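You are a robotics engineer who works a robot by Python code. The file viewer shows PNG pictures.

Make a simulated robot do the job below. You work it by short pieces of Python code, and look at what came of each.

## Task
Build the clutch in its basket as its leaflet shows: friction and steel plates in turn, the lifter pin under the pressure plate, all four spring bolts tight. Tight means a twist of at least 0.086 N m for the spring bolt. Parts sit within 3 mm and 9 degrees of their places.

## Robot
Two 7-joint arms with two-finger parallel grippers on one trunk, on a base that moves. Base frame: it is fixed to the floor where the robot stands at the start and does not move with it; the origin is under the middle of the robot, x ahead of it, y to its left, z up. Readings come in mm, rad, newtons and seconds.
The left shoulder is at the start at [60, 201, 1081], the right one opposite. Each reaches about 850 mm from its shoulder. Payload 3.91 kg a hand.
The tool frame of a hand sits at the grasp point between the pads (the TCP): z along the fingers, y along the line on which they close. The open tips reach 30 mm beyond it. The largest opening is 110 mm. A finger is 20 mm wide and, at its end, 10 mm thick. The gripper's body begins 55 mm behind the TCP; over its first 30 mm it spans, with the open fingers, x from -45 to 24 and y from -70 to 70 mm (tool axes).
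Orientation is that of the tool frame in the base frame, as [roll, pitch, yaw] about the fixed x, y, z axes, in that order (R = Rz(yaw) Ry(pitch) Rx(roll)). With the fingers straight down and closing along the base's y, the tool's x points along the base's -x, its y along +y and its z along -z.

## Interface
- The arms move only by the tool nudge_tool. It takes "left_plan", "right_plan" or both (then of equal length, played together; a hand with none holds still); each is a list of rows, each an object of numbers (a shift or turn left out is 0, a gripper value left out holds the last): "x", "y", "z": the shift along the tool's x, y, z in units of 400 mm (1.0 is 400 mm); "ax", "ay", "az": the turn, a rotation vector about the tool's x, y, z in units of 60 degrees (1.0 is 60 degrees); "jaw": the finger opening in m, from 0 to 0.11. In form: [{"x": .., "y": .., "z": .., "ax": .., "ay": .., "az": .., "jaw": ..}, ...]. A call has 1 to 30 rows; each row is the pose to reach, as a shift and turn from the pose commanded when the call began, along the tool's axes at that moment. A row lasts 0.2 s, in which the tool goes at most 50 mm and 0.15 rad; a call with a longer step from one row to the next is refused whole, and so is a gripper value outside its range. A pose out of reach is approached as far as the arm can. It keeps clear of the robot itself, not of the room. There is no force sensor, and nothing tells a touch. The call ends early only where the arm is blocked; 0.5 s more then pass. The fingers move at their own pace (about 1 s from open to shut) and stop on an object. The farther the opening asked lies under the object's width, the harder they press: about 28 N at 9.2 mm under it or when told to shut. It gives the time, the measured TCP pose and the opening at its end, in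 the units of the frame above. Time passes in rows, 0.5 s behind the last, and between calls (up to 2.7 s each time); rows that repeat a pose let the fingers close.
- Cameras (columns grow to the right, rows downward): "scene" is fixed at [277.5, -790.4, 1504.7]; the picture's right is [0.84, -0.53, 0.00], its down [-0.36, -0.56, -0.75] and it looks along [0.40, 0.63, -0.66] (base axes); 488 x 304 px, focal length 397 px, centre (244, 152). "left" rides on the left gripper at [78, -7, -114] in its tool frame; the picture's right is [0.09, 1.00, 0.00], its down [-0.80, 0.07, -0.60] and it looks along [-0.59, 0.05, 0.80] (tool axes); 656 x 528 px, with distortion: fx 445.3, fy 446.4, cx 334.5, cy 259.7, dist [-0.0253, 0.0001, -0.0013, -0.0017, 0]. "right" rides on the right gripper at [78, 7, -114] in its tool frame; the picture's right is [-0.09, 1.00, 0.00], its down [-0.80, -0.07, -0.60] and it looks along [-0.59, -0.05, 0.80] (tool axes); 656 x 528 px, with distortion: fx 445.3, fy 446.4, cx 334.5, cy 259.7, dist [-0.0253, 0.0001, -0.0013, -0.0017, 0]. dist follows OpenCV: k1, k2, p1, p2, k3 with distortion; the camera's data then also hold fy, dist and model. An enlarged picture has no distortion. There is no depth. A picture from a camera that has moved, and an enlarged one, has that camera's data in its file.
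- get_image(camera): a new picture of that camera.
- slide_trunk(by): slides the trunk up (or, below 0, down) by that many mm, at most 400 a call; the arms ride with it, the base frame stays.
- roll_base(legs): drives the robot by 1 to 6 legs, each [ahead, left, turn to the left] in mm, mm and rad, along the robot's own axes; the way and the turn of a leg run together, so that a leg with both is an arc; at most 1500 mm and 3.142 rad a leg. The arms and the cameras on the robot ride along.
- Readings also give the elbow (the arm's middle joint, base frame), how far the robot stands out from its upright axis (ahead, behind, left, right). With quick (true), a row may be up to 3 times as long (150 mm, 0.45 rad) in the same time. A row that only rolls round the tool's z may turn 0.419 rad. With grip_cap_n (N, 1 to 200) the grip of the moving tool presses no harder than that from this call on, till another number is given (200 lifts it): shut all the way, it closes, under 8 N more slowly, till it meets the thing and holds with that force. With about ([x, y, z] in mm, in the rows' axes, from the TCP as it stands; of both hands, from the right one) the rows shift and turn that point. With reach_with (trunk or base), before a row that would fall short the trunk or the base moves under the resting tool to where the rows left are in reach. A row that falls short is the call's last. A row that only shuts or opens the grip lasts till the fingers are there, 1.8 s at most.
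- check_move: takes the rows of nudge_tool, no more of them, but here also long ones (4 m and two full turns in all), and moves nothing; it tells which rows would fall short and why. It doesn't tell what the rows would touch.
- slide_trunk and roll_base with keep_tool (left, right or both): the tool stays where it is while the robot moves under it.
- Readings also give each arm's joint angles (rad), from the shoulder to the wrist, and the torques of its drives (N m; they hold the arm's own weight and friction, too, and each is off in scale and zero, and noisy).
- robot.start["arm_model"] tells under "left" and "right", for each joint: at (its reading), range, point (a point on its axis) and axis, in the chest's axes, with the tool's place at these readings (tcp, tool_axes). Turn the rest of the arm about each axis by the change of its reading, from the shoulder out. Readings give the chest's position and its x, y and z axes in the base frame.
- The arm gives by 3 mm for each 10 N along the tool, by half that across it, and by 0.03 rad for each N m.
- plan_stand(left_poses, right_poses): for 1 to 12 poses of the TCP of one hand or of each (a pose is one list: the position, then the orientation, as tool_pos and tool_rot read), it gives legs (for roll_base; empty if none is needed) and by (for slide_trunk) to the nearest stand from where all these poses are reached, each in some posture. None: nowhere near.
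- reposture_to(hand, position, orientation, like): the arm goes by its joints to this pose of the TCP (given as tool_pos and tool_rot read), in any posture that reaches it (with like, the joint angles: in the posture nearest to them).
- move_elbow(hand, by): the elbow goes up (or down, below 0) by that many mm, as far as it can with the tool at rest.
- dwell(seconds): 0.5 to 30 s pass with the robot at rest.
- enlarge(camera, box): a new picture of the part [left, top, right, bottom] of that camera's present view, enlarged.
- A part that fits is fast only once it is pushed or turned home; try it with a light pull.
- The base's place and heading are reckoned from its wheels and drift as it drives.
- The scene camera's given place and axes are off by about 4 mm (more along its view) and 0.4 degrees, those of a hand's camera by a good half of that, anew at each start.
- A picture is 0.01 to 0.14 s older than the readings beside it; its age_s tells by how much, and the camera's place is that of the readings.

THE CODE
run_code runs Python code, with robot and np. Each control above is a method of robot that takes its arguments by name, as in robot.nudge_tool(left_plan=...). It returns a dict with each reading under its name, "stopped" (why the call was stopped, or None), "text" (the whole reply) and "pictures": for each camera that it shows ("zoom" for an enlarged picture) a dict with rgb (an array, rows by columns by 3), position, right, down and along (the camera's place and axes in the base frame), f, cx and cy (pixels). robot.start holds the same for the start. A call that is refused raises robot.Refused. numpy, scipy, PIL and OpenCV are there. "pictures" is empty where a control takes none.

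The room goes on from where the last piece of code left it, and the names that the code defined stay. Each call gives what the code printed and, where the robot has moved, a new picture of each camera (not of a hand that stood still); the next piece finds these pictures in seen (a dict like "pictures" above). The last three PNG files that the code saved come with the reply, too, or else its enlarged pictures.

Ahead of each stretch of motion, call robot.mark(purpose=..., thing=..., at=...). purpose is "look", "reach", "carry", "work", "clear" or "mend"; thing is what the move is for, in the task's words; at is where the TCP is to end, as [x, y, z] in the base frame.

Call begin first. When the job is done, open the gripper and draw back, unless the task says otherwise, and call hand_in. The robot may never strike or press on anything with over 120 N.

Request:
begin()

```text
The code runs in /workdir/runs/start0.
time_s: 0.0
left_tool_pos: [445.1, -12.2, 1132.3]
left_tool_rot: [-3.14, -0.001, -3.142]
left_grip_width: 110.1
left_joint angles: [-0.672, 0.593, -0.042, 1.342, -0.26, 1.424, 0.7]
left_joint torques: [-3.09, -8.74, 2.02, -5.4, 0.04, 0.04, -0.07]
left_elbow: [207.7, 186.6, 1385.6]
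right_tool_pos: [327.6, -302.2, 1096.0]
right_tool_rot: [3.139, -0.001, -3.141]
right_grip_width: 110.0
right_joint angles: [-0.264, -0.098, -0.309, 1.969, -0.398, 1.274, 0.077]
right_joint torques: [-1.74, -2.86, 2.43, -5.91, 0.06, 0.04, 0.03]
right_elbow: [27.1, -323.7, 1395.1]
trunk travel left (down, up): [-525.0, 65.0]
robot x, y, heading: [-1.6, -3.0, -0.0]
stands out: [498.0, 287.0, 298.0, 389.0]
chest position: [1.5, -1.2, 1081.5]
chest axes: [[1.0, 0.0, -0.0014], [0.0, 1.0, 0.0008], [0.0014, -0.0008, 1.0]]
at 0 s; pictures: scene, right, left
```

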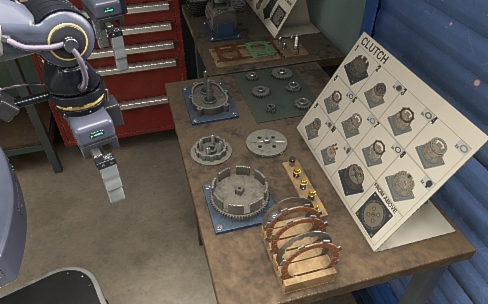

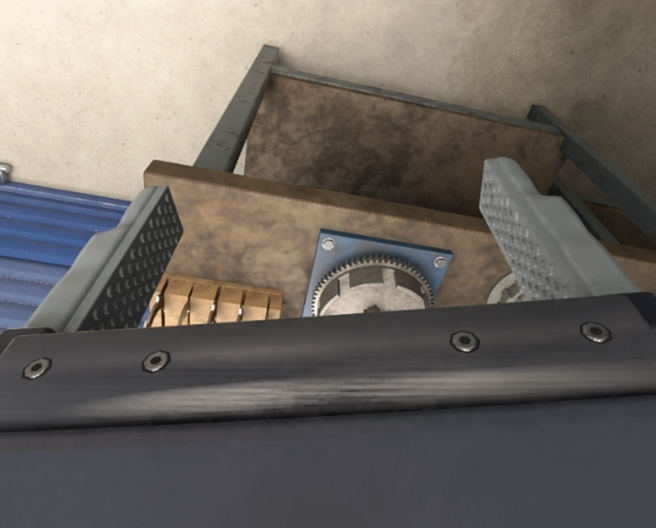

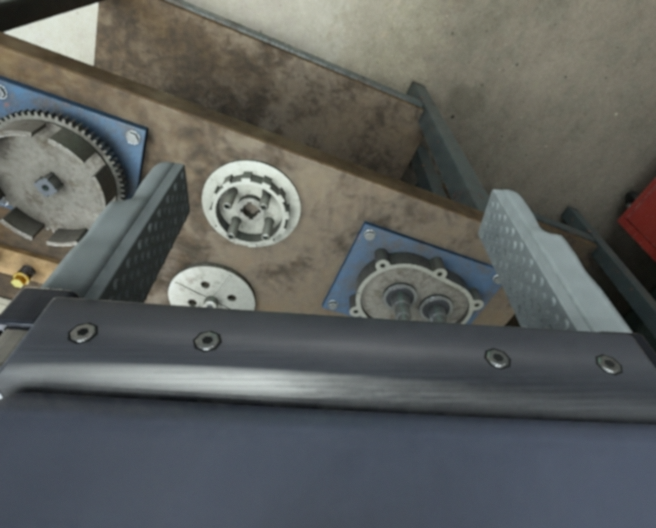

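```python
import json
print(robot.start.keys())
for k,v in robot.start.items():
    if k not in('pictures','text'): print(k, v)
for k,v in robot.start['pictures'].items():
    print(k, {a:(b if a!='rgb' else b.shape) for a,b in v.items()})
r=robot.enlarge(camera='scene', box=[295,25,488,255])
print(r['text'])
r=robot.enlarge(camera='scene', box=[180,115,345,300])
```

```text
dict_keys(['stopped', 'text', 'time_s', 'left_tool_pos', 'left_tool_rot', 'left_grip_width', 'left_joint angles', 'left_joint torques', 'left_elbow', 'right_tool_pos', 'right_tool_rot', 'right_grip_width', 'right_joint angles', 'right_joint torques', 'right_elbow', 'trunk travel left (down, up)', 'robot x, y, heading', 'stands out', 'chest position', 'chest axes', 'pictures', 'arm_model'])
stopped None
time_s 0.0
left_tool_pos [445.1, -12.2, 1132.3]
left_tool_rot [-3.14, -0.001, -3.142]
left_grip_width 110.1
left_joint angles [-0.672, 0.593, -0.042, 1.342, -0.26, 1.424, 0.7]
left_joint torques [-3.09, -8.74, 2.02, -5.4, 0.04, 0.04, -0.07]
left_elbow [207.7, 186.6, 1385.6]
right_tool_pos [327.6, -302.2, 1096.0]
right_tool_rot [3.139, -0.001, -3.141]
right_grip_width 110.0
right_joint angles [-0.264, -0.098, -0.309, 1.969, -0.398, 1.274, 0.077]
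right_joint torques [-1.74, -2.86, 2.43, -5.91, 0.06, 0.04, 0.03]
right_elbow [27.1, -323.7, 1395.1]
trunk travel left (down, up) [-525.0, 65.0]
robot x, y, heading [-1.6, -3.0, -0.0]
stands out [498.0, 287.0, 298.0, 389.0]
chest position [1.5, -1.2, 1081.5]
chest axes [[1.0, 0.0, -0.0014], [0.0, 1.0, 0.0008], [0.0014, -0.0008, 1.0]]
arm_model {'left': {'at': [-0.67143, 0.59289, -0.04241, 1.34198, -0.25936, 1.42401, 0.70005], 'range': [[-2.25147, 2.25147], [-1.46608, 2.05949], [-2.56563, 2.56563], [0.03491, 2.6529], [-2.86234, 2.86234], [-2.00713, 2.00713], [-3.00197, 3.00197]], 'point': [[58.7, 146.9, -151.0], [58.5, 202.2, 0.1], [102.8, 198.0, 91.3], [206.0, 188.2, 304.0], [281.6, 124.6, 289.5], [442.2, -10.6, 258.9], [442.3, -10.7, 188.9]], 'axis': [[-0.0013, 0.3436, 0.9391], [0.6225, 0.7352, -0.2682], [-0.4363, 0.0415, -0.8989], [0.5944, 0.7633, -0.2532], [-0.7569, 0.6374, 0.1445], [0.6442, 0.7649, 0.0005], [-0.0017, 0.0008, 1.0]], 'slides': [False, False, False, False, False, False, False], 'tcp': [442.5, -10.8, 53.9], 'tool_axes': [[-1.0, 0.0, -0.0017], [0.0, 1.0, -0.0008], [0.0017, -0.0008, -1.0]]}, 'right': {'at': [-0.26424, -0.09739, -0.3084, 1.96838, -0.39724, 1.27357, 0.07627], 'range': [[-2.25147, 2.25147], [-1.46608, 2.05949], [-2.56563, 2.56563], [0.03491, 2.6529], [-2.86234, 2.86234], [-2.00713, 2.00713], [-3.00197, 3.00197]], 'point': [[58.7, -145.5, -150.8], [58.5, -200.6, 0.5], [48.9, -237.5, 94.4], [26.4, -323.7, 313.6], [121.6, -316.5, 284.5], [324.0, -301.1, 222.7], [324.1, -301.1, 152.7]], 'axis': [[0.0013, 0.3422, -0.9397], [-0.2617, 0.907, 0.3299], [-0.0951, -0.3644, 0.9264], [0.0421, 0.9283, 0.3695], [0.9539, 0.0727, -0.2914], [-0.0762, 0.9971, -0.0007], [0.0016, -0.0006, -1.0]], 'slides': [False, False, False, False, False, False, False], 'tcp':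 [324.3, -301.2, 17.7], 'tool_axes': [[-1.0, 0.0, -0.0016], [0.0, 1.0, -0.0006], [0.0016, -0.0006, -1.0]]}}
scene {'position': array([ 277.5, -790.4, 1504.7]), 'right': array([ 0.8449, -0.5349,  0.    ]), 'down': array([-0.3553, -0.5611, -0.7476]), 'along': array([ 0.3999,  0.6317, -0.6641]), 'f': 396.7, 'cx': 244.0, 'cy': 152.0, 'age_s': 0.119, 'rgb': (304, 488, 3)}
right {'position': array([ 249.7, -296.3, 1210.5]), 'right': array([8.820e-02, 9.961e-01, 7.000e-04]), 'down': array([ 0.801 , -0.0713,  0.5944]), 'along': array([ 0.5921, -0.0518, -0.8041]), 'f': 445.3, 'cx': 334.5, 'cy': 259.7, 'fy': 446.4, 'dist': array([-0.0253,  0.0001, -0.0013, -0.0017,  0.    ]), 'model': 'radial', 'age_s': 0.02, 'rgb': (528, 656, 3)}
left {'position': array([ 367.9,  -21.5, 1245.8]), 'right': array([-8.710e-02,  9.962e-01,  7.000e-04]), 'down': array([0.8021, 0.0698, 0.5932]), 'along': array([ 0.5909,  0.0522, -0.8051]), 'f': 445.3, 'cx': 334.5, 'cy': 259.7, 'fy': 446.4, 'dist': array([-0.0253,  0.0001, -0.0013, -0.0017,  0.    ]), 'model': 'radial', 'age_s': 0.022, 'rgb': (528, 656, 3)}
1.32 times; it has an f, cx and cy of its own
at 0 s; pictures: 002_zoom.png, 003_zoom.png
```

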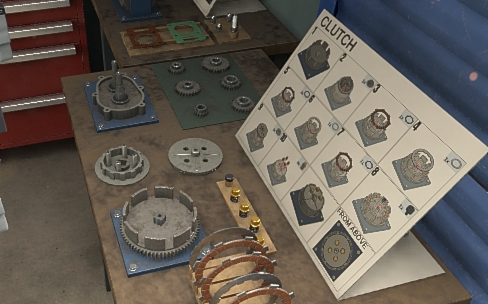

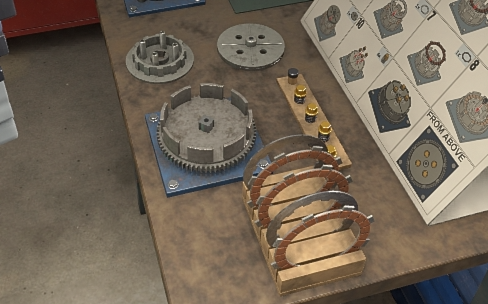

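```python
from PIL import Image
import cv2
def zoom(cam,box,name=None,s=2):
    r=robot.enlarge(camera=cam, box=box)
    p=r['pictures']['zoom']
    im=Image.fromarray(p['rgb'].astype(np.uint8))
    if name:
        im.resize((im.width*s,im.height*s),Image.LANCZOS).save(name)
    return p
a=zoom('scene',[325,45,425,107],'a.png')
a=zoom('scene',[300,85,400,147],'b.png')
a=zoom('scene',[380,90,480,152],'c.png')
```

```text
at 0 s; pictures: a.png, b.png, c.png
```

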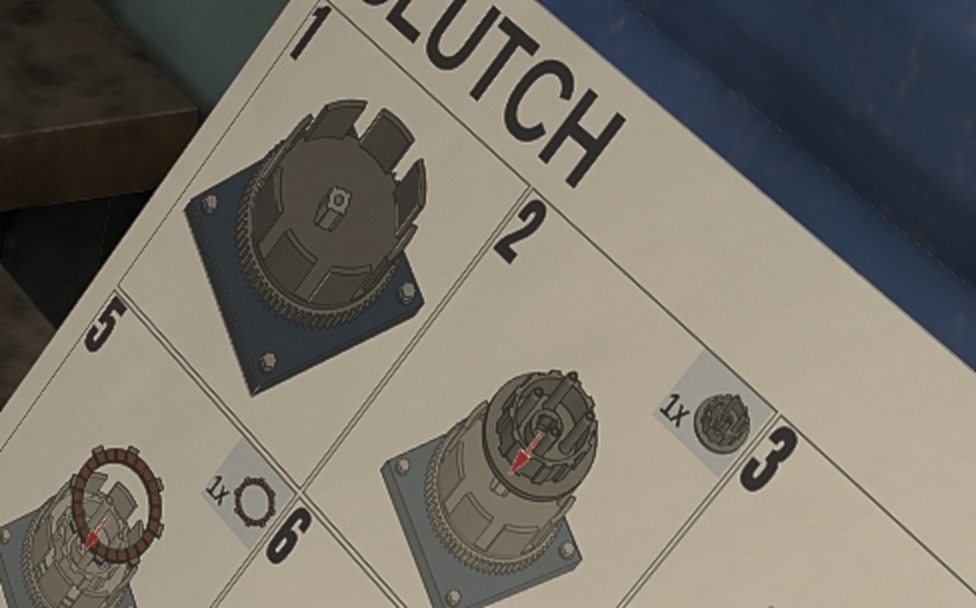

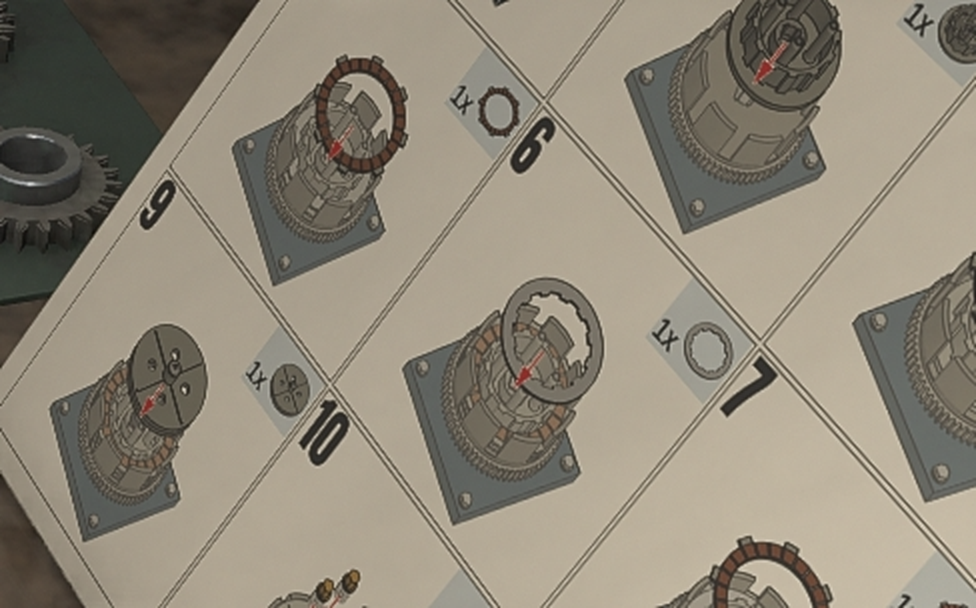

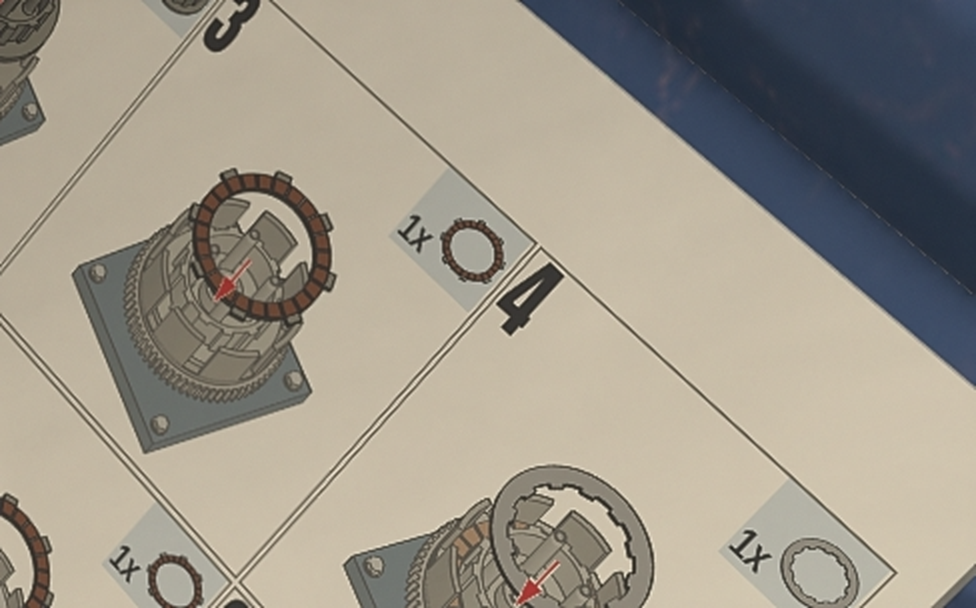

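```python
a=zoom('scene',[355,130,445,186],'a.png')
a=zoom('scene',[305,125,385,175],'b.png')
a=zoom('scene',[325,155,445,235],'c.png')
```

```text
at 0 s; pictures: a.png, b.png, c.png
```

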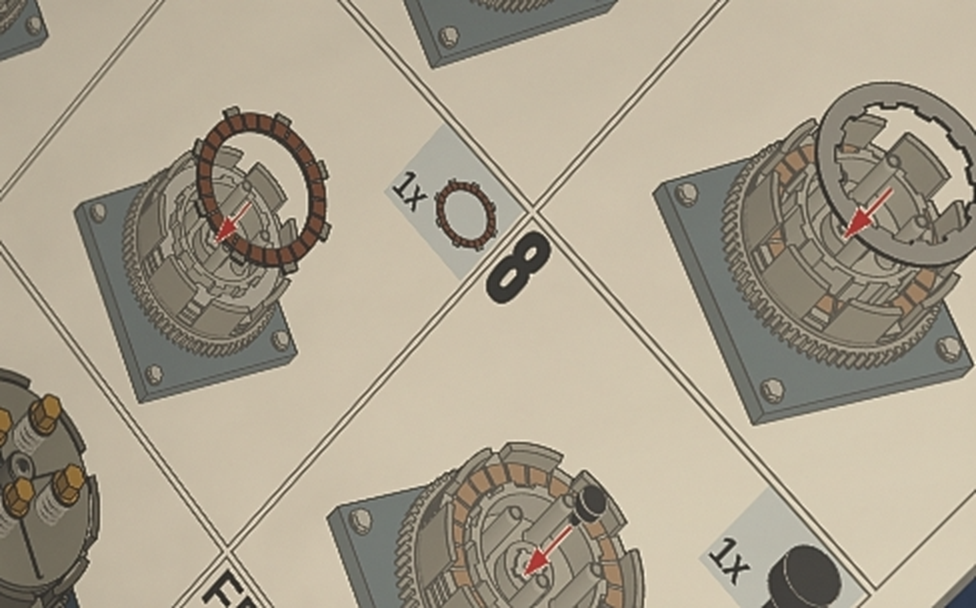

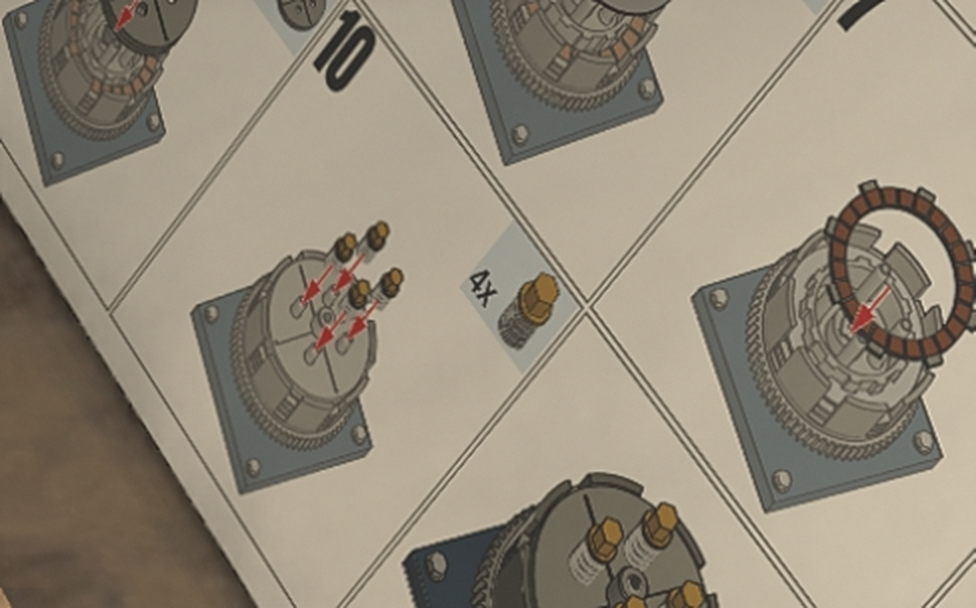

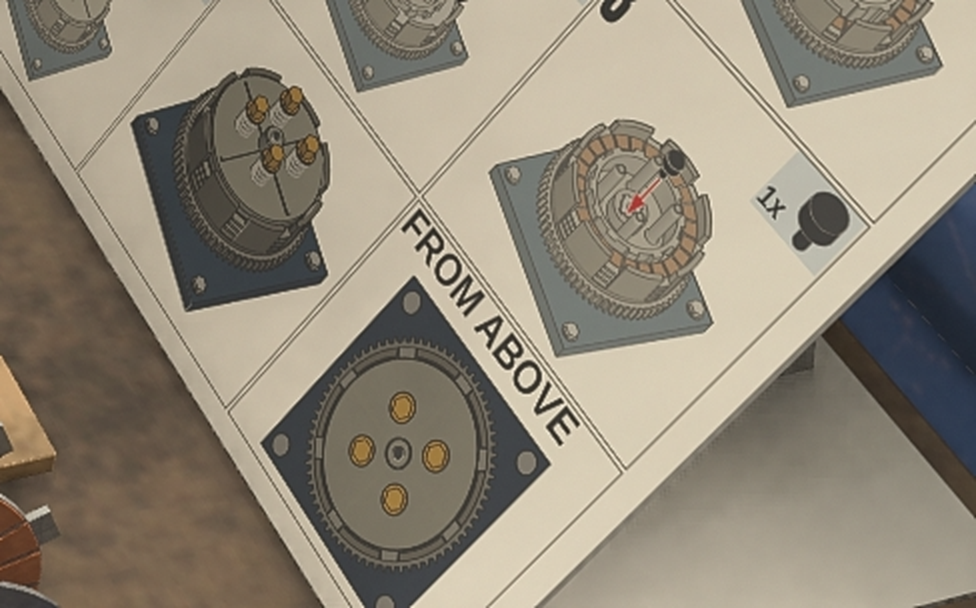

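```python
a=zoom('scene',[180,125,260,175],'a.png')
a=zoom('scene',[238,120,318,170],'b.png')
a=zoom('scene',[195,158,295,236],'c.png')
```

```text
at 0 s; pictures: a.png, b.png, c.png
```

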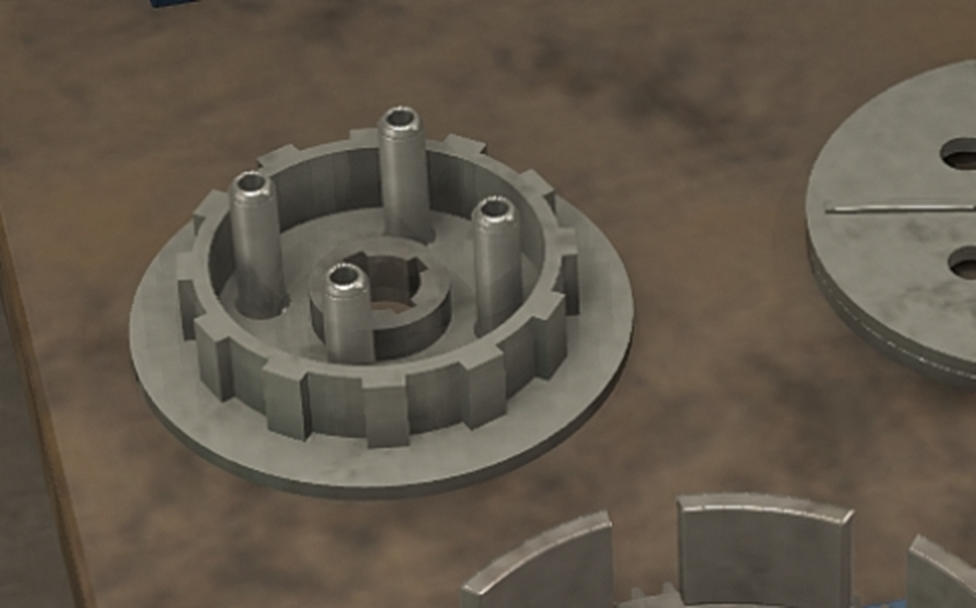

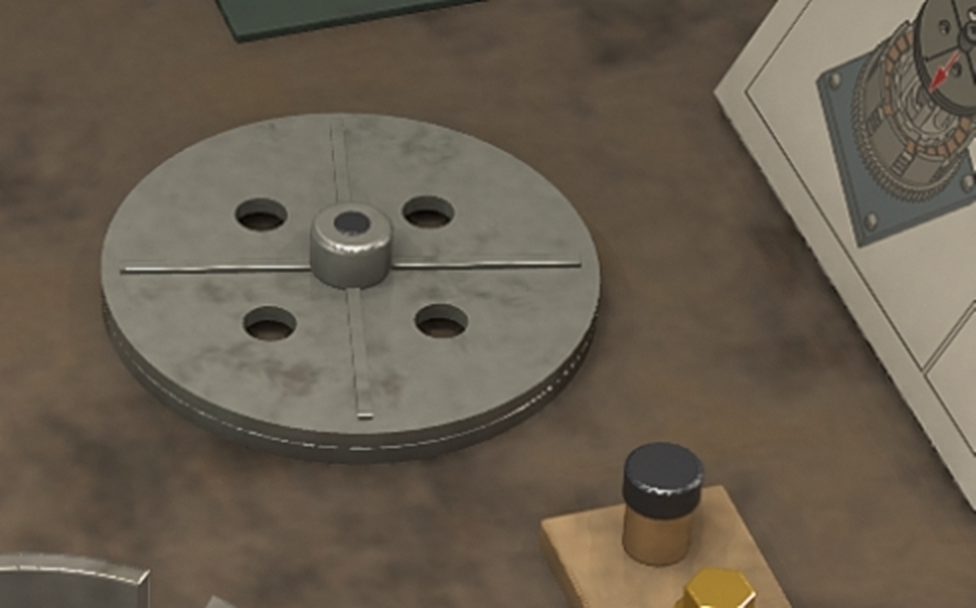

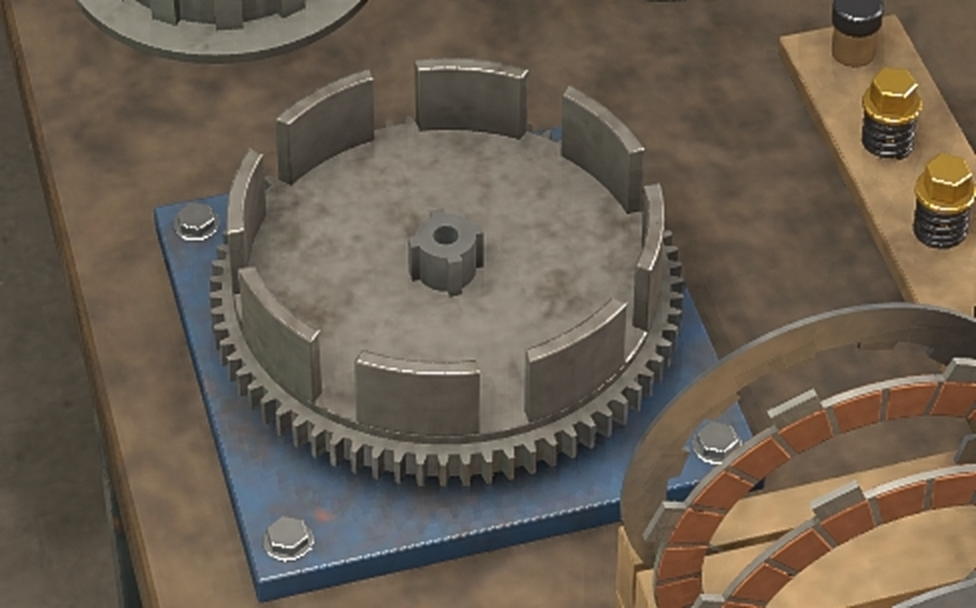

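```python
a=zoom('scene',[270,150,350,215],'a.png')
a=zoom('scene',[250,190,350,252],'b.png')
a=zoom('scene',[250,230,350,300],'c.png')
```

```text
at 0 s; pictures: a.png, b.png, c.png
```

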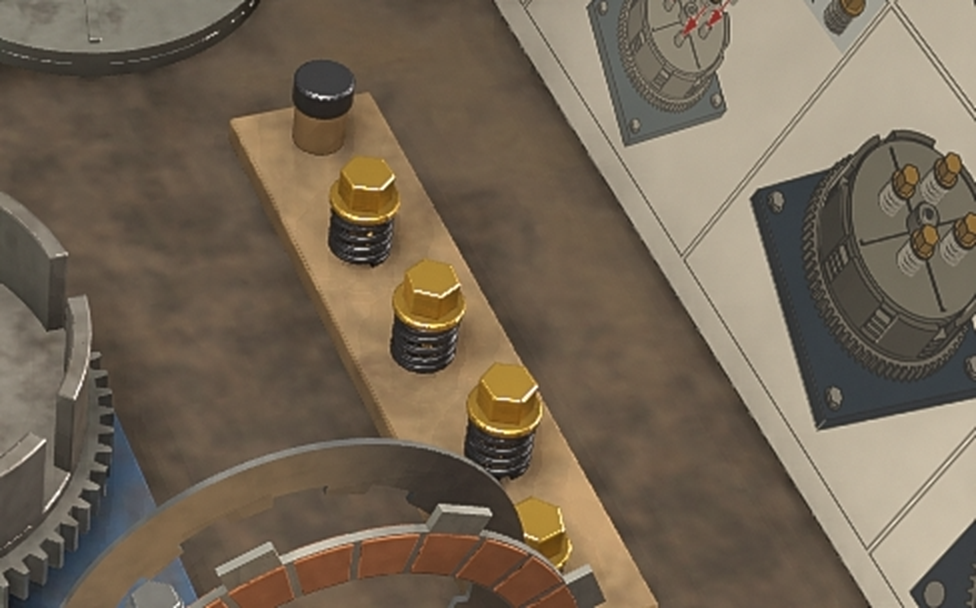

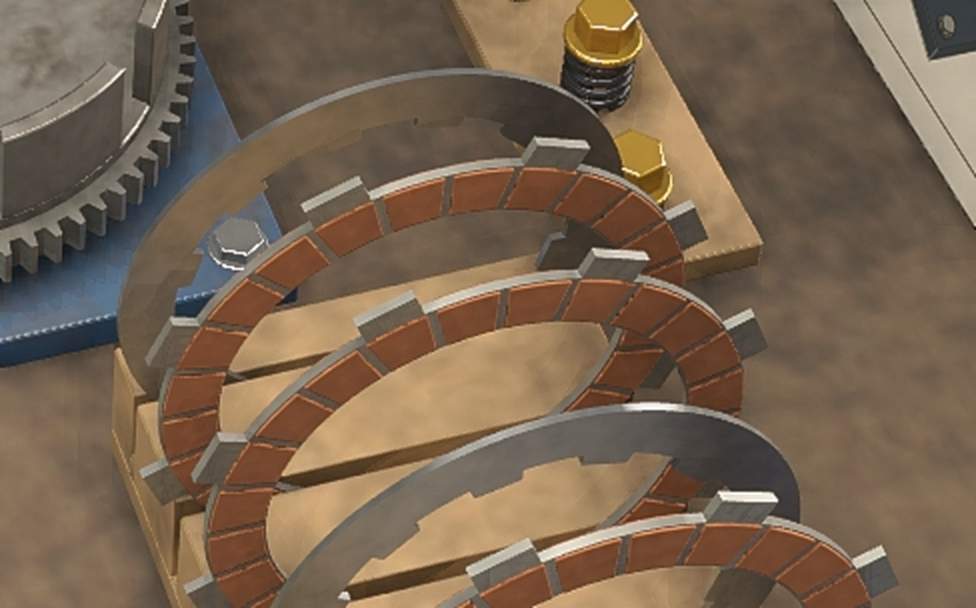

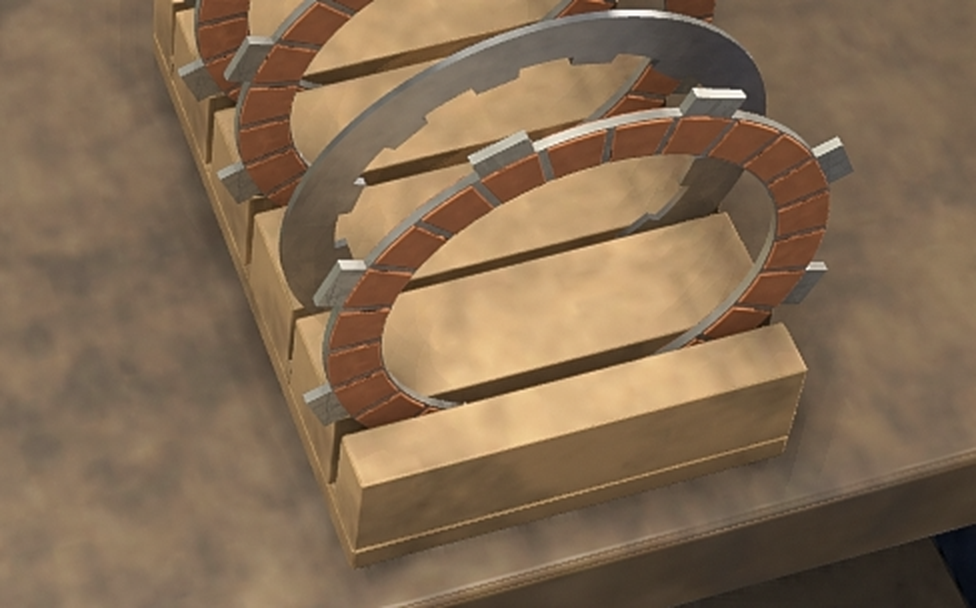

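```python
import pickle
def unit(v): v=np.array(v,float); return v/np.linalg.norm(v)
def ray(p,u,v):
    x=(u-p['cx'])/p['f']; y=(v-p['cy'])/p.get('fy',p['f'])
    if p.get('dist') is not None and np.any(p['dist']):
        K=np.eye(3); pt=cv2.undistortPoints(np.array([[[x,y]]],float),K,np.array(p['dist'],float))[0,0]; x,y=pt
    return np.array(p['position'],float), unit(np.array(p['along'])+x*np.array(p['right'])+y*np.array(p['down']))
def onz(p,u,v,z):
    o,d=ray(p,u,v); return o+d*(z-o[2])/d[2]
def proj(p,P):
    P=np.atleast_2d(np.array(P,float))-np.array(p['position'])
    z=P@p['along']; x=P@p['right']/z; y=P@p['down']/z
    if p.get('dist') is not None and np.any(p['dist']):
        k1,k2,p1,p2,k3=p['dist']; r2=x*x+y*y; f=1+k1*r2+k2*r2*r2+k3*r2**3
        x,y=x*f+2*p1*x*y+p2*(r2+2*x*x), y*f+p1*(r2+2*y*y)+2*p2*x*y
    return np.stack([p['cx']+p['f']*x,p['cy']+p.get('fy',p['f'])*y],1)
def tri(*rays):
    A=np.zeros((3,3));b=np.zeros(3)
    for o,d in rays:
        M=np.eye(3)-np.outer(d,d);A+=M;b+=M@o
    P=np.linalg.solve(A,b)
    return P,[float(np.linalg.norm((np.eye(3)-np.outer(d,d))@(P-o))) for o,d in rays]
np.set_printoptions(precision=2,suppress=True,linewidth=150)
zl1=zoom('left',[180,140,340,270],'a.png',s=2)
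zl2=zoom('left',[0,70,230,255],'b.png',s=2)
zr1=zoom('right',[290,200,470,330],'c.png',s=2)
for z in (zl1,zl2,zr1): print({a:(b if a!='rgb' else b.shape) for a,b in z.items()})
```

```text
{'position': array([ 367.9,  -21.5, 1245.8]), 'right': array([-0.09,  1.  ,  0.  ]), 'down': array([0.8 , 0.07, 0.59]), 'along': array([ 0.59,  0.05, -0.81]), 'f': 1806.7, 'cx': 630.6, 'cy': 485.4, 'age_s': 0.022, 'rgb': (527, 656, 3)}
{'position': array([ 367.9,  -21.5, 1245.8]), 'right': array([-0.09,  1.  ,  0.  ]), 'down': array([0.8 , 0.07, 0.59]), 'along': array([ 0.59,  0.05, -0.81]), 'f': 1244.9, 'cx': 948.0, 'cy': 537.8, 'age_s': 0.022, 'rgb': (527, 656, 3)}
{'position': array([ 249.7, -296.3, 1210.5]), 'right': array([0.09, 1.  , 0.  ]), 'down': array([ 0.8 , -0.07,  0.59]), 'along': array([ 0.59, -0.05, -0.8 ]), 'f': 1616.8, 'cx': 161.5, 'cy': 243.9, 'age_s': 0.02, 'rgb': (527, 656, 3)}
at 0 s; pictures: a.png, b.png, c.png
```

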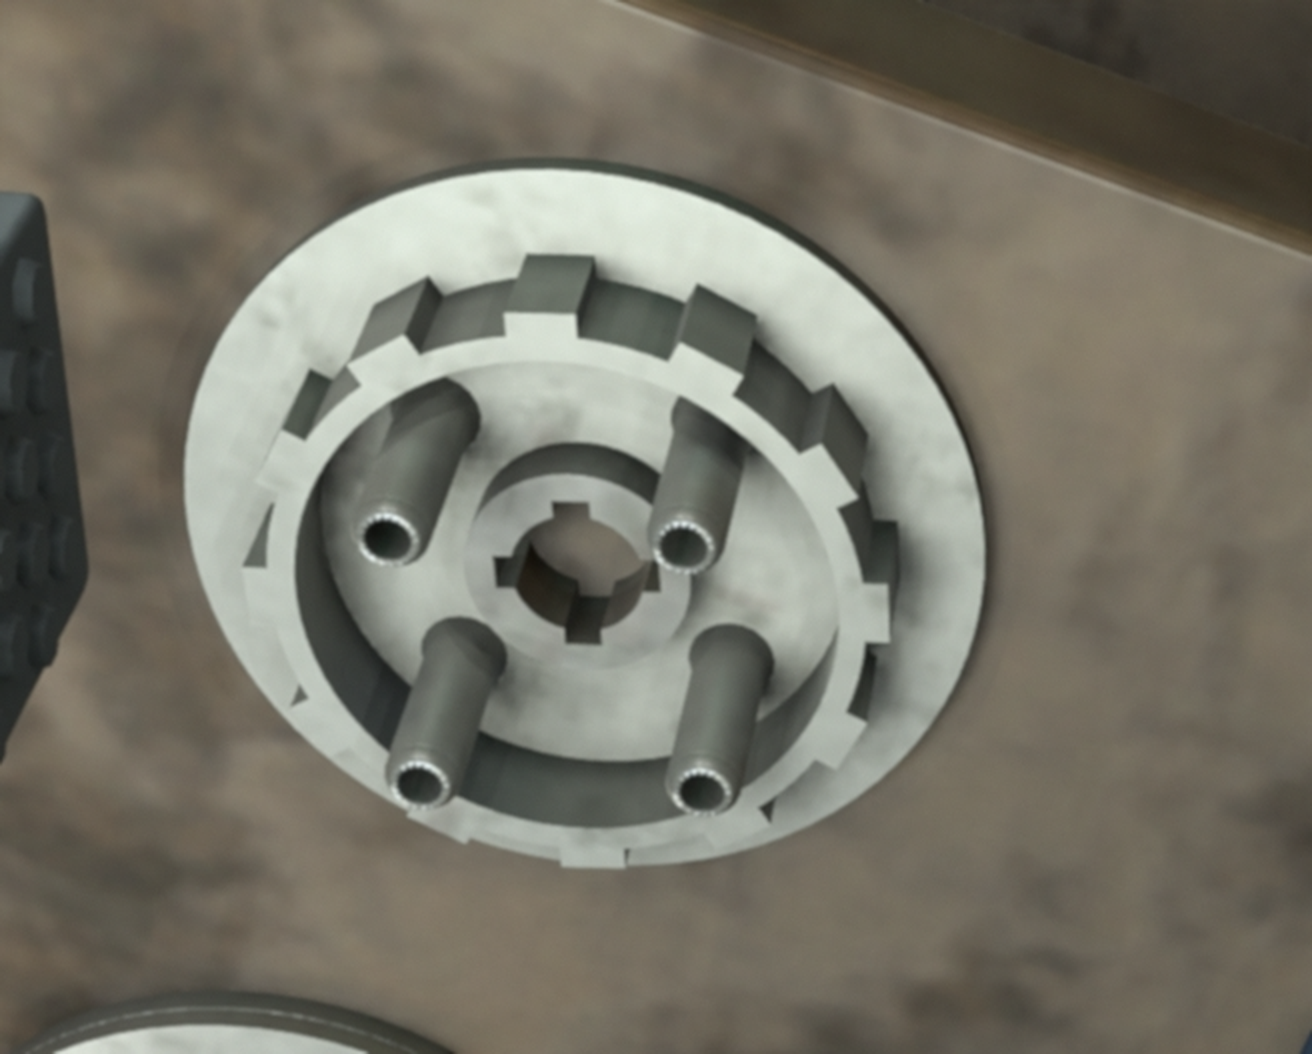

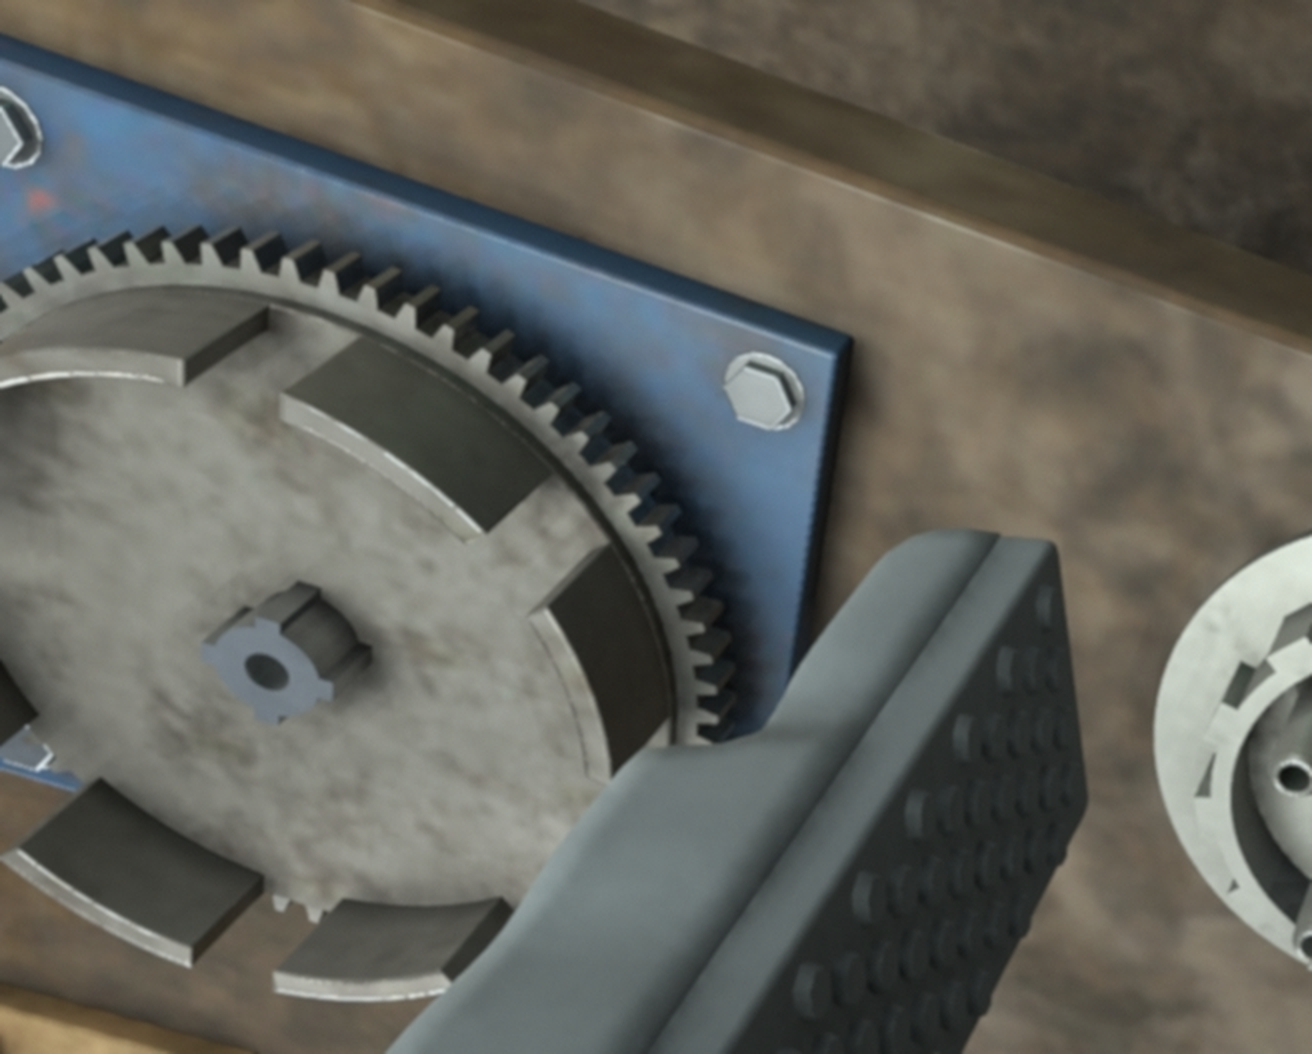

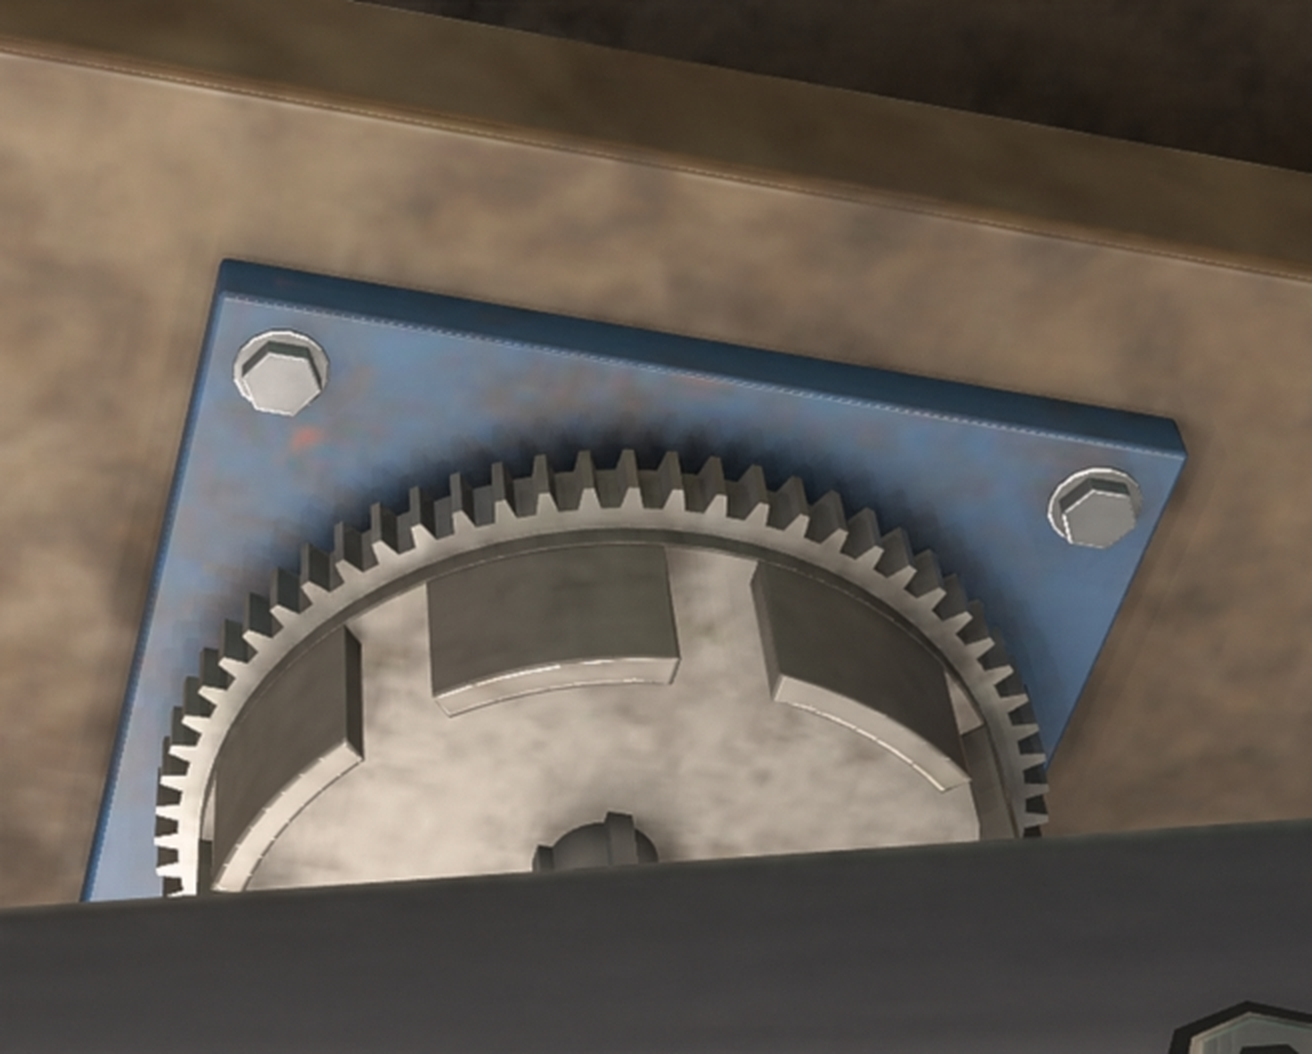

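```python
zs_hub=zoom('scene',[180,125,260,175]); zs_pp=zoom('scene',[238,120,318,170]); zs_bk=zoom('scene',[195,158,295,236])
zs_bolts=zoom('scene',[270,150,350,215]); zs_r1=zoom('scene',[250,190,350,252]); zs_r2=zoom('scene',[250,230,350,300])
def R2(p,u,v,s=2): return ray(p,(u+.5)/s-.5,(v+.5)/s-.5)
def Z2(p,u,v,z,s=2): return onz(p,(u+.5)/s-.5,(v+.5)/s-.5,z)
# blue plate bolts
print('bolt near-right', tri(R2(zs_bk,289,533),R2(zr1,282,385)))
print('bolt near-left', tri(R2(zs_bk,196,217),R2(zr1,1099,521),R2(zl2,757,396)))
print('bolt near-left RL', tri(R2(zr1,1099,521),R2(zl2,757,396)))
print('shaft', tri(R2(zs_bk,446,235),R2(zl2,267,671)))
print('corner bottom', tri(R2(zr1,1174,420),R2(zl2,853,337)))
print('corner bottom2', tri(R2(zr1,223,260),R2(zs_bk,260,601)))
print('corner top', tri(R2(zr1,1186,457),R2(zl2,838,351),R2(zs_bk,155,210)))
# posts
S=[(251,182),(401,118),(495,208),(344,276)]
L=[(685,547),(703,790),(421,786),(388,539)]
for s,l in zip(S,L): print(tri(R2(zs_hub,*s),R2(zl1,*l)))
```

```text
bolt near-right (array([ 510.45, -324.35,  833.54]), [1.5961803991251957, 1.596180399125206])
bolt near-left (array([ 546.76, -205.02,  829.26]), [2.047515090742008, 2.18159995476687, 1.87198574252487])
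bolt near-left RL (array([ 548.03, -206.  ,  825.47]), [1.2982144034518865, 1.2982144034519645])
shaft (array([ 587.89, -279.34,  865.95]), [1.840122454411558, 1.8401224544115153])
corner bottom (array([ 540.87, -192.69,  811.86]), [0.8747480111301452, 0.8747480111301557])
corner bottom2 (array([ 496.65, -331.55,  821.42]), [1.7378235335658778, 1.7378235335657384])
corner top (array([ 539.52, -191.7 ,  824.5 ]), [2.24623219111597, 2.035789054575891, 2.0833892270930416])
(array([598.63, -73.06, 853.56]), [1.563170190660951, 1.5631701906609845])
(array([635.54, -71.02, 853.03]), [1.8960004956142982, 1.8960004956143535])
(array([ 637.82, -107.63,  853.13]), [1.7240165359837163, 1.7240165359835358])
(array([ 600.85, -109.83,  853.33]), [1.5838005603848293, 1.5838005603847534])
at 0 s; pictures: 022_zoom.png, 023_zoom.png, 024_zoom.png
```

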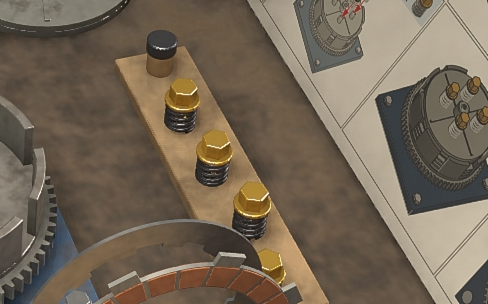

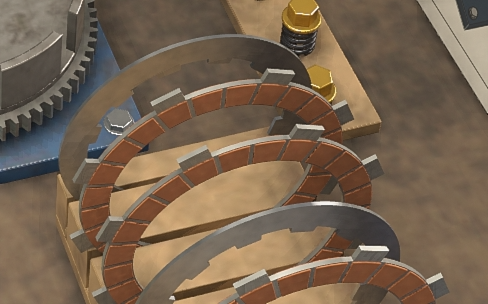

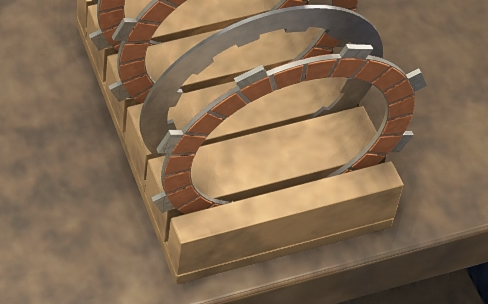

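```python
from scipy.optimize import least_squares
def circ(pts):
    P=np.array(pts)[:,:2]
    A=np.c_[2*P,np.ones(len(P))]; s=np.linalg.lstsq(A,(P**2).sum(1),rcond=None)[0]
    r=np.sqrt(s[2]+s[0]**2+s[1]**2)
    return s[:2],r,np.abs(np.linalg.norm(P-s[:2],axis=1)-r).max()
# hub in left zoom
print('posts',[Z2(zl1,*l,853) for l in L])
pc=np.mean([Z2(zl1,*l,853) for l in L],0); print(pc)
fl=[(560,168),(184,480),(985,560),(300,255),(800,255),(930,735),(260,680),(700,858)]
for z in (815,818,821): print('flange',z,circ([Z2(zl1,*q,z) for q in fl]))
inn=[(540,362),(295,560),(837,600),(590,826),(360,420),(770,440)]
teeth=[(505,313),(577,314),(679,343),(743,377),(822,446),(858,499),(888,584),(890,642),(866,722),(835,768),(625,868),(561,866),(243,566),(347,364),(404,336)]
for z in (832,836,840): print('drum in',z,circ([Z2(zl1,*q,z) for q in inn]),'teeth',circ([Z2(zl1,*q,z) for q in teeth]))
keys=[(553,502),(588,502),(495,557),(495,586),(565,643),(601,643),(660,592)]
for z in (822,826,830): print('keys',z,circ([Z2(zl1,*q,z) for q in keys]))
# hub in scene
print('posts',np.mean([Z2(zs_hub,*l,853) for l in S],0))
fl=[(130,325),(633,310),(380,486),(200,428),(560,425),(170,242),(590,228)]
for z in (815,818,821): print('flange',z,circ([Z2(zs_hub,*q,z) for q in fl]))
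teeth=[(365,388),(408,387),(470,368),(503,355),(549,318),(565,296),(265,370),(300,379),(196,321),(212,340),(180,279),(177,254),(350,131),(450,133),(487,142),(536,169),(555,187)]
for z in (832,836,840): print('teeth',z,circ([Z2(zs_hub,*q,z) for q in teeth]))
# basket
top=[(416,62),(528,71),(569,87),(644,150),(661,186),(650,270),(627,302),(529,362),(479,373),(357,364),(313,343),(238,278),(227,232),(251,150),(277,120),(371,71)]
for z in (860,865,870,875): print('basket top outer',z,circ([Z2(zs_bk,*q,z) for q in top]))
print(Z2(zs_bk,446,235,866))
# pp
pp=[(101,272),(600,268),(350,113),(350,432),(180,385),(530,380),(180,158),(520,160)]
for z in (820,825): print('pp',z,circ([Z2(zs_pp,*q,z) for q in pp]),[Z2(zs_pp,*q,z) for q in [(261,214),(428,212),(441,321),(270,323)]])
for z in (835,840): print(Z2(zs_pp,351,222,z))
```

```text
posts [array([597.16, -73.13, 853.  ]), array([633.28, -71.05, 853.  ]), array([ 635.83, -107.59,  853.  ]), array([ 599.21, -109.82,  853.  ])]
[616.37 -90.4  853.  ]
flange 815 (array([619.59, -91.04]), np.float64(53.74157438773046), np.float64(0.8394976673279757))
flange 818 (array([617.84, -90.56]), np.float64(53.36732944074138), np.float64(0.8336515832895728))
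flange 821 (array([616.09, -90.07]), np.float64(52.99308449375173), np.float64(0.8278054992522428))
drum in 832 (array([618.97, -90.96]), np.float64(35.83832096652869), np.float64(1.1499771226355193)) teeth (array([619.54, -91.35]), np.float64(42.44974688340848), np.float64(0.18273226713262147))
drum in 836 (array([616.54, -90.28]), np.float64(35.491889637704205), np.float64(1.1388608624010388)) teeth (array([617.11, -90.68]), np.float64(42.03940616922772), np.float64(0.18096588466847408))
drum in 840 (array([614.11, -89.61]), np.float64(35.145458308885225), np.float64(1.1277446021609734)) teeth (array([614.68, -90.  ]), np.float64(41.62906545503982), np.float64(0.17919950221450165))
keys 822 (array([620.64, -91.73]), np.float64(11.206737182305124), np.float64(0.2327852245263049))
keys 826 (array([618.26, -91.07]), np.float64(11.100963353300434), np.float64(0.2305881011037254))
keys 830 (array([615.87, -90.41]), np.float64(10.995189524304152), np.float64(0.22839097766700434))
posts [620.25 -89.02 853.  ]
flange 815 (array([622.91, -84.06]), np.float64(53.342627779777835), np.float64(1.9711709048576367))
flange 818 (array([621.41, -87.13]), np.float64(53.11060243059169), np.float64(1.962596868745429))
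flange 821 (array([619.91, -90.2 ]), np.float64(52.878577081395456), np.float64(1.9540228326222078))
teeth 832 (array([623.03, -84.02]), np.float64(42.8166424038423), np.float64(0.603743907647079))
teeth 836 (array([620.98, -88.22]), np.float64(42.562046641092984), np.float64(0.6001539335415345))
teeth 840 (array([618.92, -92.42]), np.float64(42.30745087833066), np.float64(0.5965639594200525))
basket top outer 860 (array([ 597.89, -265.26]), np.float64(62.40458193096709), np.float64(1.2986096816074806))
basket top outer 865 (array([ 595.41, -269.34]), np.float64(61.92060037419171), np.float64(1.288538255502253))
basket top outer 870 (array([ 592.93, -273.41]), np.float64(61.43661881741431), np.float64(1.2784668293984325))
basket top outer 875 (array([ 590.44, -277.48]), np.float64(60.952637260636536), np.float64(1.2683954032948748))
[ 589.91 -278.59  866.  ]
pp 820 (array([ 762.78, -136.97]), np.float64(54.21317742526853), np.float64(1.4255045542368947)) [array([ 756.35, -111.45,  820.  ]), array([ 788.21, -130.79,  820.  ]), array([ 768.98, -162.63,  820.  ]), array([ 737.22, -143.32,  820.  ])]
pp 825 (array([ 759.23, -141.74]), np.float64(53.817287419240785), np.float64(1.41509485250117)) [array([ 752.86, -116.41,  825.  ]), array([ 784.48, -135.6 ,  825.  ]), array([ 765.39, -167.22,  825.  ]), array([ 733.86, -148.04,  825.  ])]
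[ 760.88 -139.06  835.  ]
[ 757.27 -143.93  840.  ]
at 0 s; pictures: none, as the robot has not moved
```

```python
zt=818
A=Z2(zs_r2,356,568,zt); B=Z2(zs_r2,784,450,zt); print(A,B,np.linalg.norm(A-B),np.degrees(np.arctan2(*(B-A)[[1,0]])))
def above(p,u,v,P):
    o,d=R2(p,u,v); return tri((o,d),(np.array(P),np.array([0,0,1.])))
print(above(zs_r2,361,487,A),above(zs_r2,806,369,B),above(zs_r2,357,553,A))
zr=above(zs_r2,361,487,A)[0][2]
ex=unit(B-A); ey=np.array([-ex[1],ex[0],0])
for q in [(361,487),(341,436),(785,323),(296,320),(727,213),(254,213),(213,110),(175,12)]:
    P=Z2(zs_r2,*q,zr); print(q,P,(P-A)@ex,(P-A)@ey)
for q in [(113,347),(137,405)]:
    P=Z2(zs_r1,*q,zr); print(q,P,(P-A)@ex,(P-A)@ey)
def onpl(p,u,v,P0,n):
    o,d=R2(p,u,v); return o+d*((P0-o)@n)/(d@n)
outer=[(327,370),(352,290),(430,212),(560,148),(640,122),(780,130),(829,200),(815,262),(345,415)]
inner=[(382,345),(420,268),(500,203),(660,155),(750,170),(776,220),(750,285),(410,395)]
for off in (14,16,18):
    f=lambda q:(lambda P:((P-A)@ex,P[2]))(onpl(zs_r2,*q,A+ey*off,ey))
    print(off,circ([f(q) for q in outer]),circ([f(q) for q in inner]))
    print([np.array(f(q)) for q in [(692,100),(746,98),(476,166),(532,144),(329,272),(313,303),(839,146),(851,170)]])
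sc=robot.start['pictures']['scene']
print('bench', [onz(sc,*q,zt) for q in [(167,83),(222,300),(476,250),(320,65)]])
print('leaflet',[onz(sc,*q,zt) for q in [(297,127),(375,251),(455,232)]])
zb=zoom('scene',[225,170,255,195],'a.png')
zb=zoom('scene',[190,130,230,168],'b.png')
```

```text
[ 540.88 -515.46  818.  ] [ 636.82 -543.41  818.  ] 99.9237894536551 -16.24078221437402
(array([ 540.45, -515.05,  850.61]), [0.5961530915852783, 0.5961530915851336]) (array([ 636.76, -543.33,  850.41]), [0.0984773450905157, 0.09847734509077224]) (array([ 540.8 , -515.39,  824.19]), [0.10538958674077495, 0.10538958674081872])
(361, 487) [ 540.02 -514.64  850.61] -1.0590281327140973 0.5477713469563273
(341, 436) [ 543.48 -503.03  850.61] -0.9805166875510082 12.664215686039139
(785, 323) [ 640.36 -532.54  850.61] 100.28704834748757 11.423645698795443
(296, 320) [ 551.77 -475.59  850.61] -0.6930407912745833 41.32811944716236
(727, 213) [ 648.27 -504.82  850.61] 100.12534316428055 40.247712171782474
(254, 213) [ 559.76 -448.79  850.61] -0.517454563579298 69.29070989343737
(213, 110) [ 567.76 -421.52  850.61] -0.4637563991368861 97.71301932747984
(175, 12) [ 575.98 -394.3   850.61] -0.1835683976555032 126.13989844998815
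(113, 347) [ 580.39 -379.27  850.61] -0.153744264742761 141.81157020506987
(137, 405) [ 576.15 -394.35  850.61] -0.004284431942209298 126.1446892419545
14 (array([ 50.21, 881.1 ]), np.float64(56.24735109613492), np.float64(0.907356541835675)) (array([ 50.02, 882.41]), np.float64(43.83066870025347), np.float64(0.8003723491455119))
[array([ 66.67, 940.51]), array([ 78.9 , 936.45]), array([ 21.51, 936.45]), array([ 32.95, 939.19]), array([ -7.28, 912.2 ]), array([-10.02, 902.43]), array([103.75, 910.44]), array([108.29, 900.21])]
16 (array([ 51.5 , 877.55]), np.float64(56.56727770726137), np.float64(0.9125174515945815)) (array([ 51.3 , 878.88]), np.float64(44.07997105898954), np.float64(0.8049247486468687))
[array([ 68.05, 937.3 ]), array([ 80.35, 933.22]), array([ 22.63, 933.22]), array([ 34.13, 935.97]), array([ -6.32, 908.83]), array([ -9.07, 899.  ]), array([105.34, 907.06]), array([109.9 , 896.77])]
18 (array([ 52.78, 874.01]), np.float64(56.887204318386004), np.float64(0.9176783613540991)) (array([ 52.59, 875.34]), np.float64(44.329273417732615), np.float64(0.8094771481478631))
[array([ 69.43, 934.09]), array([ 81.8 , 929.98]), array([ 23.76, 929.99]), array([ 35.32, 932.76]), array([ -5.36, 905.46]), array([ -8.13, 895.58]), array([106.93, 903.68]), array([111.52, 893.34])]
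bench [array([660.29, 280.82, 818.  ]), array([ 438.06, -461.23,  818.  ]), array([ 929.78, -644.56,  818.  ]), array([1155.79,  105.18,  818.  ])]
leaflet [array([ 873.14, -127.51,  818.  ]), array([ 753.97, -536.09,  818.  ]), array([ 932.83, -593.17,  818.  ])]
at 0 s; pictures: a.png, b.png
```

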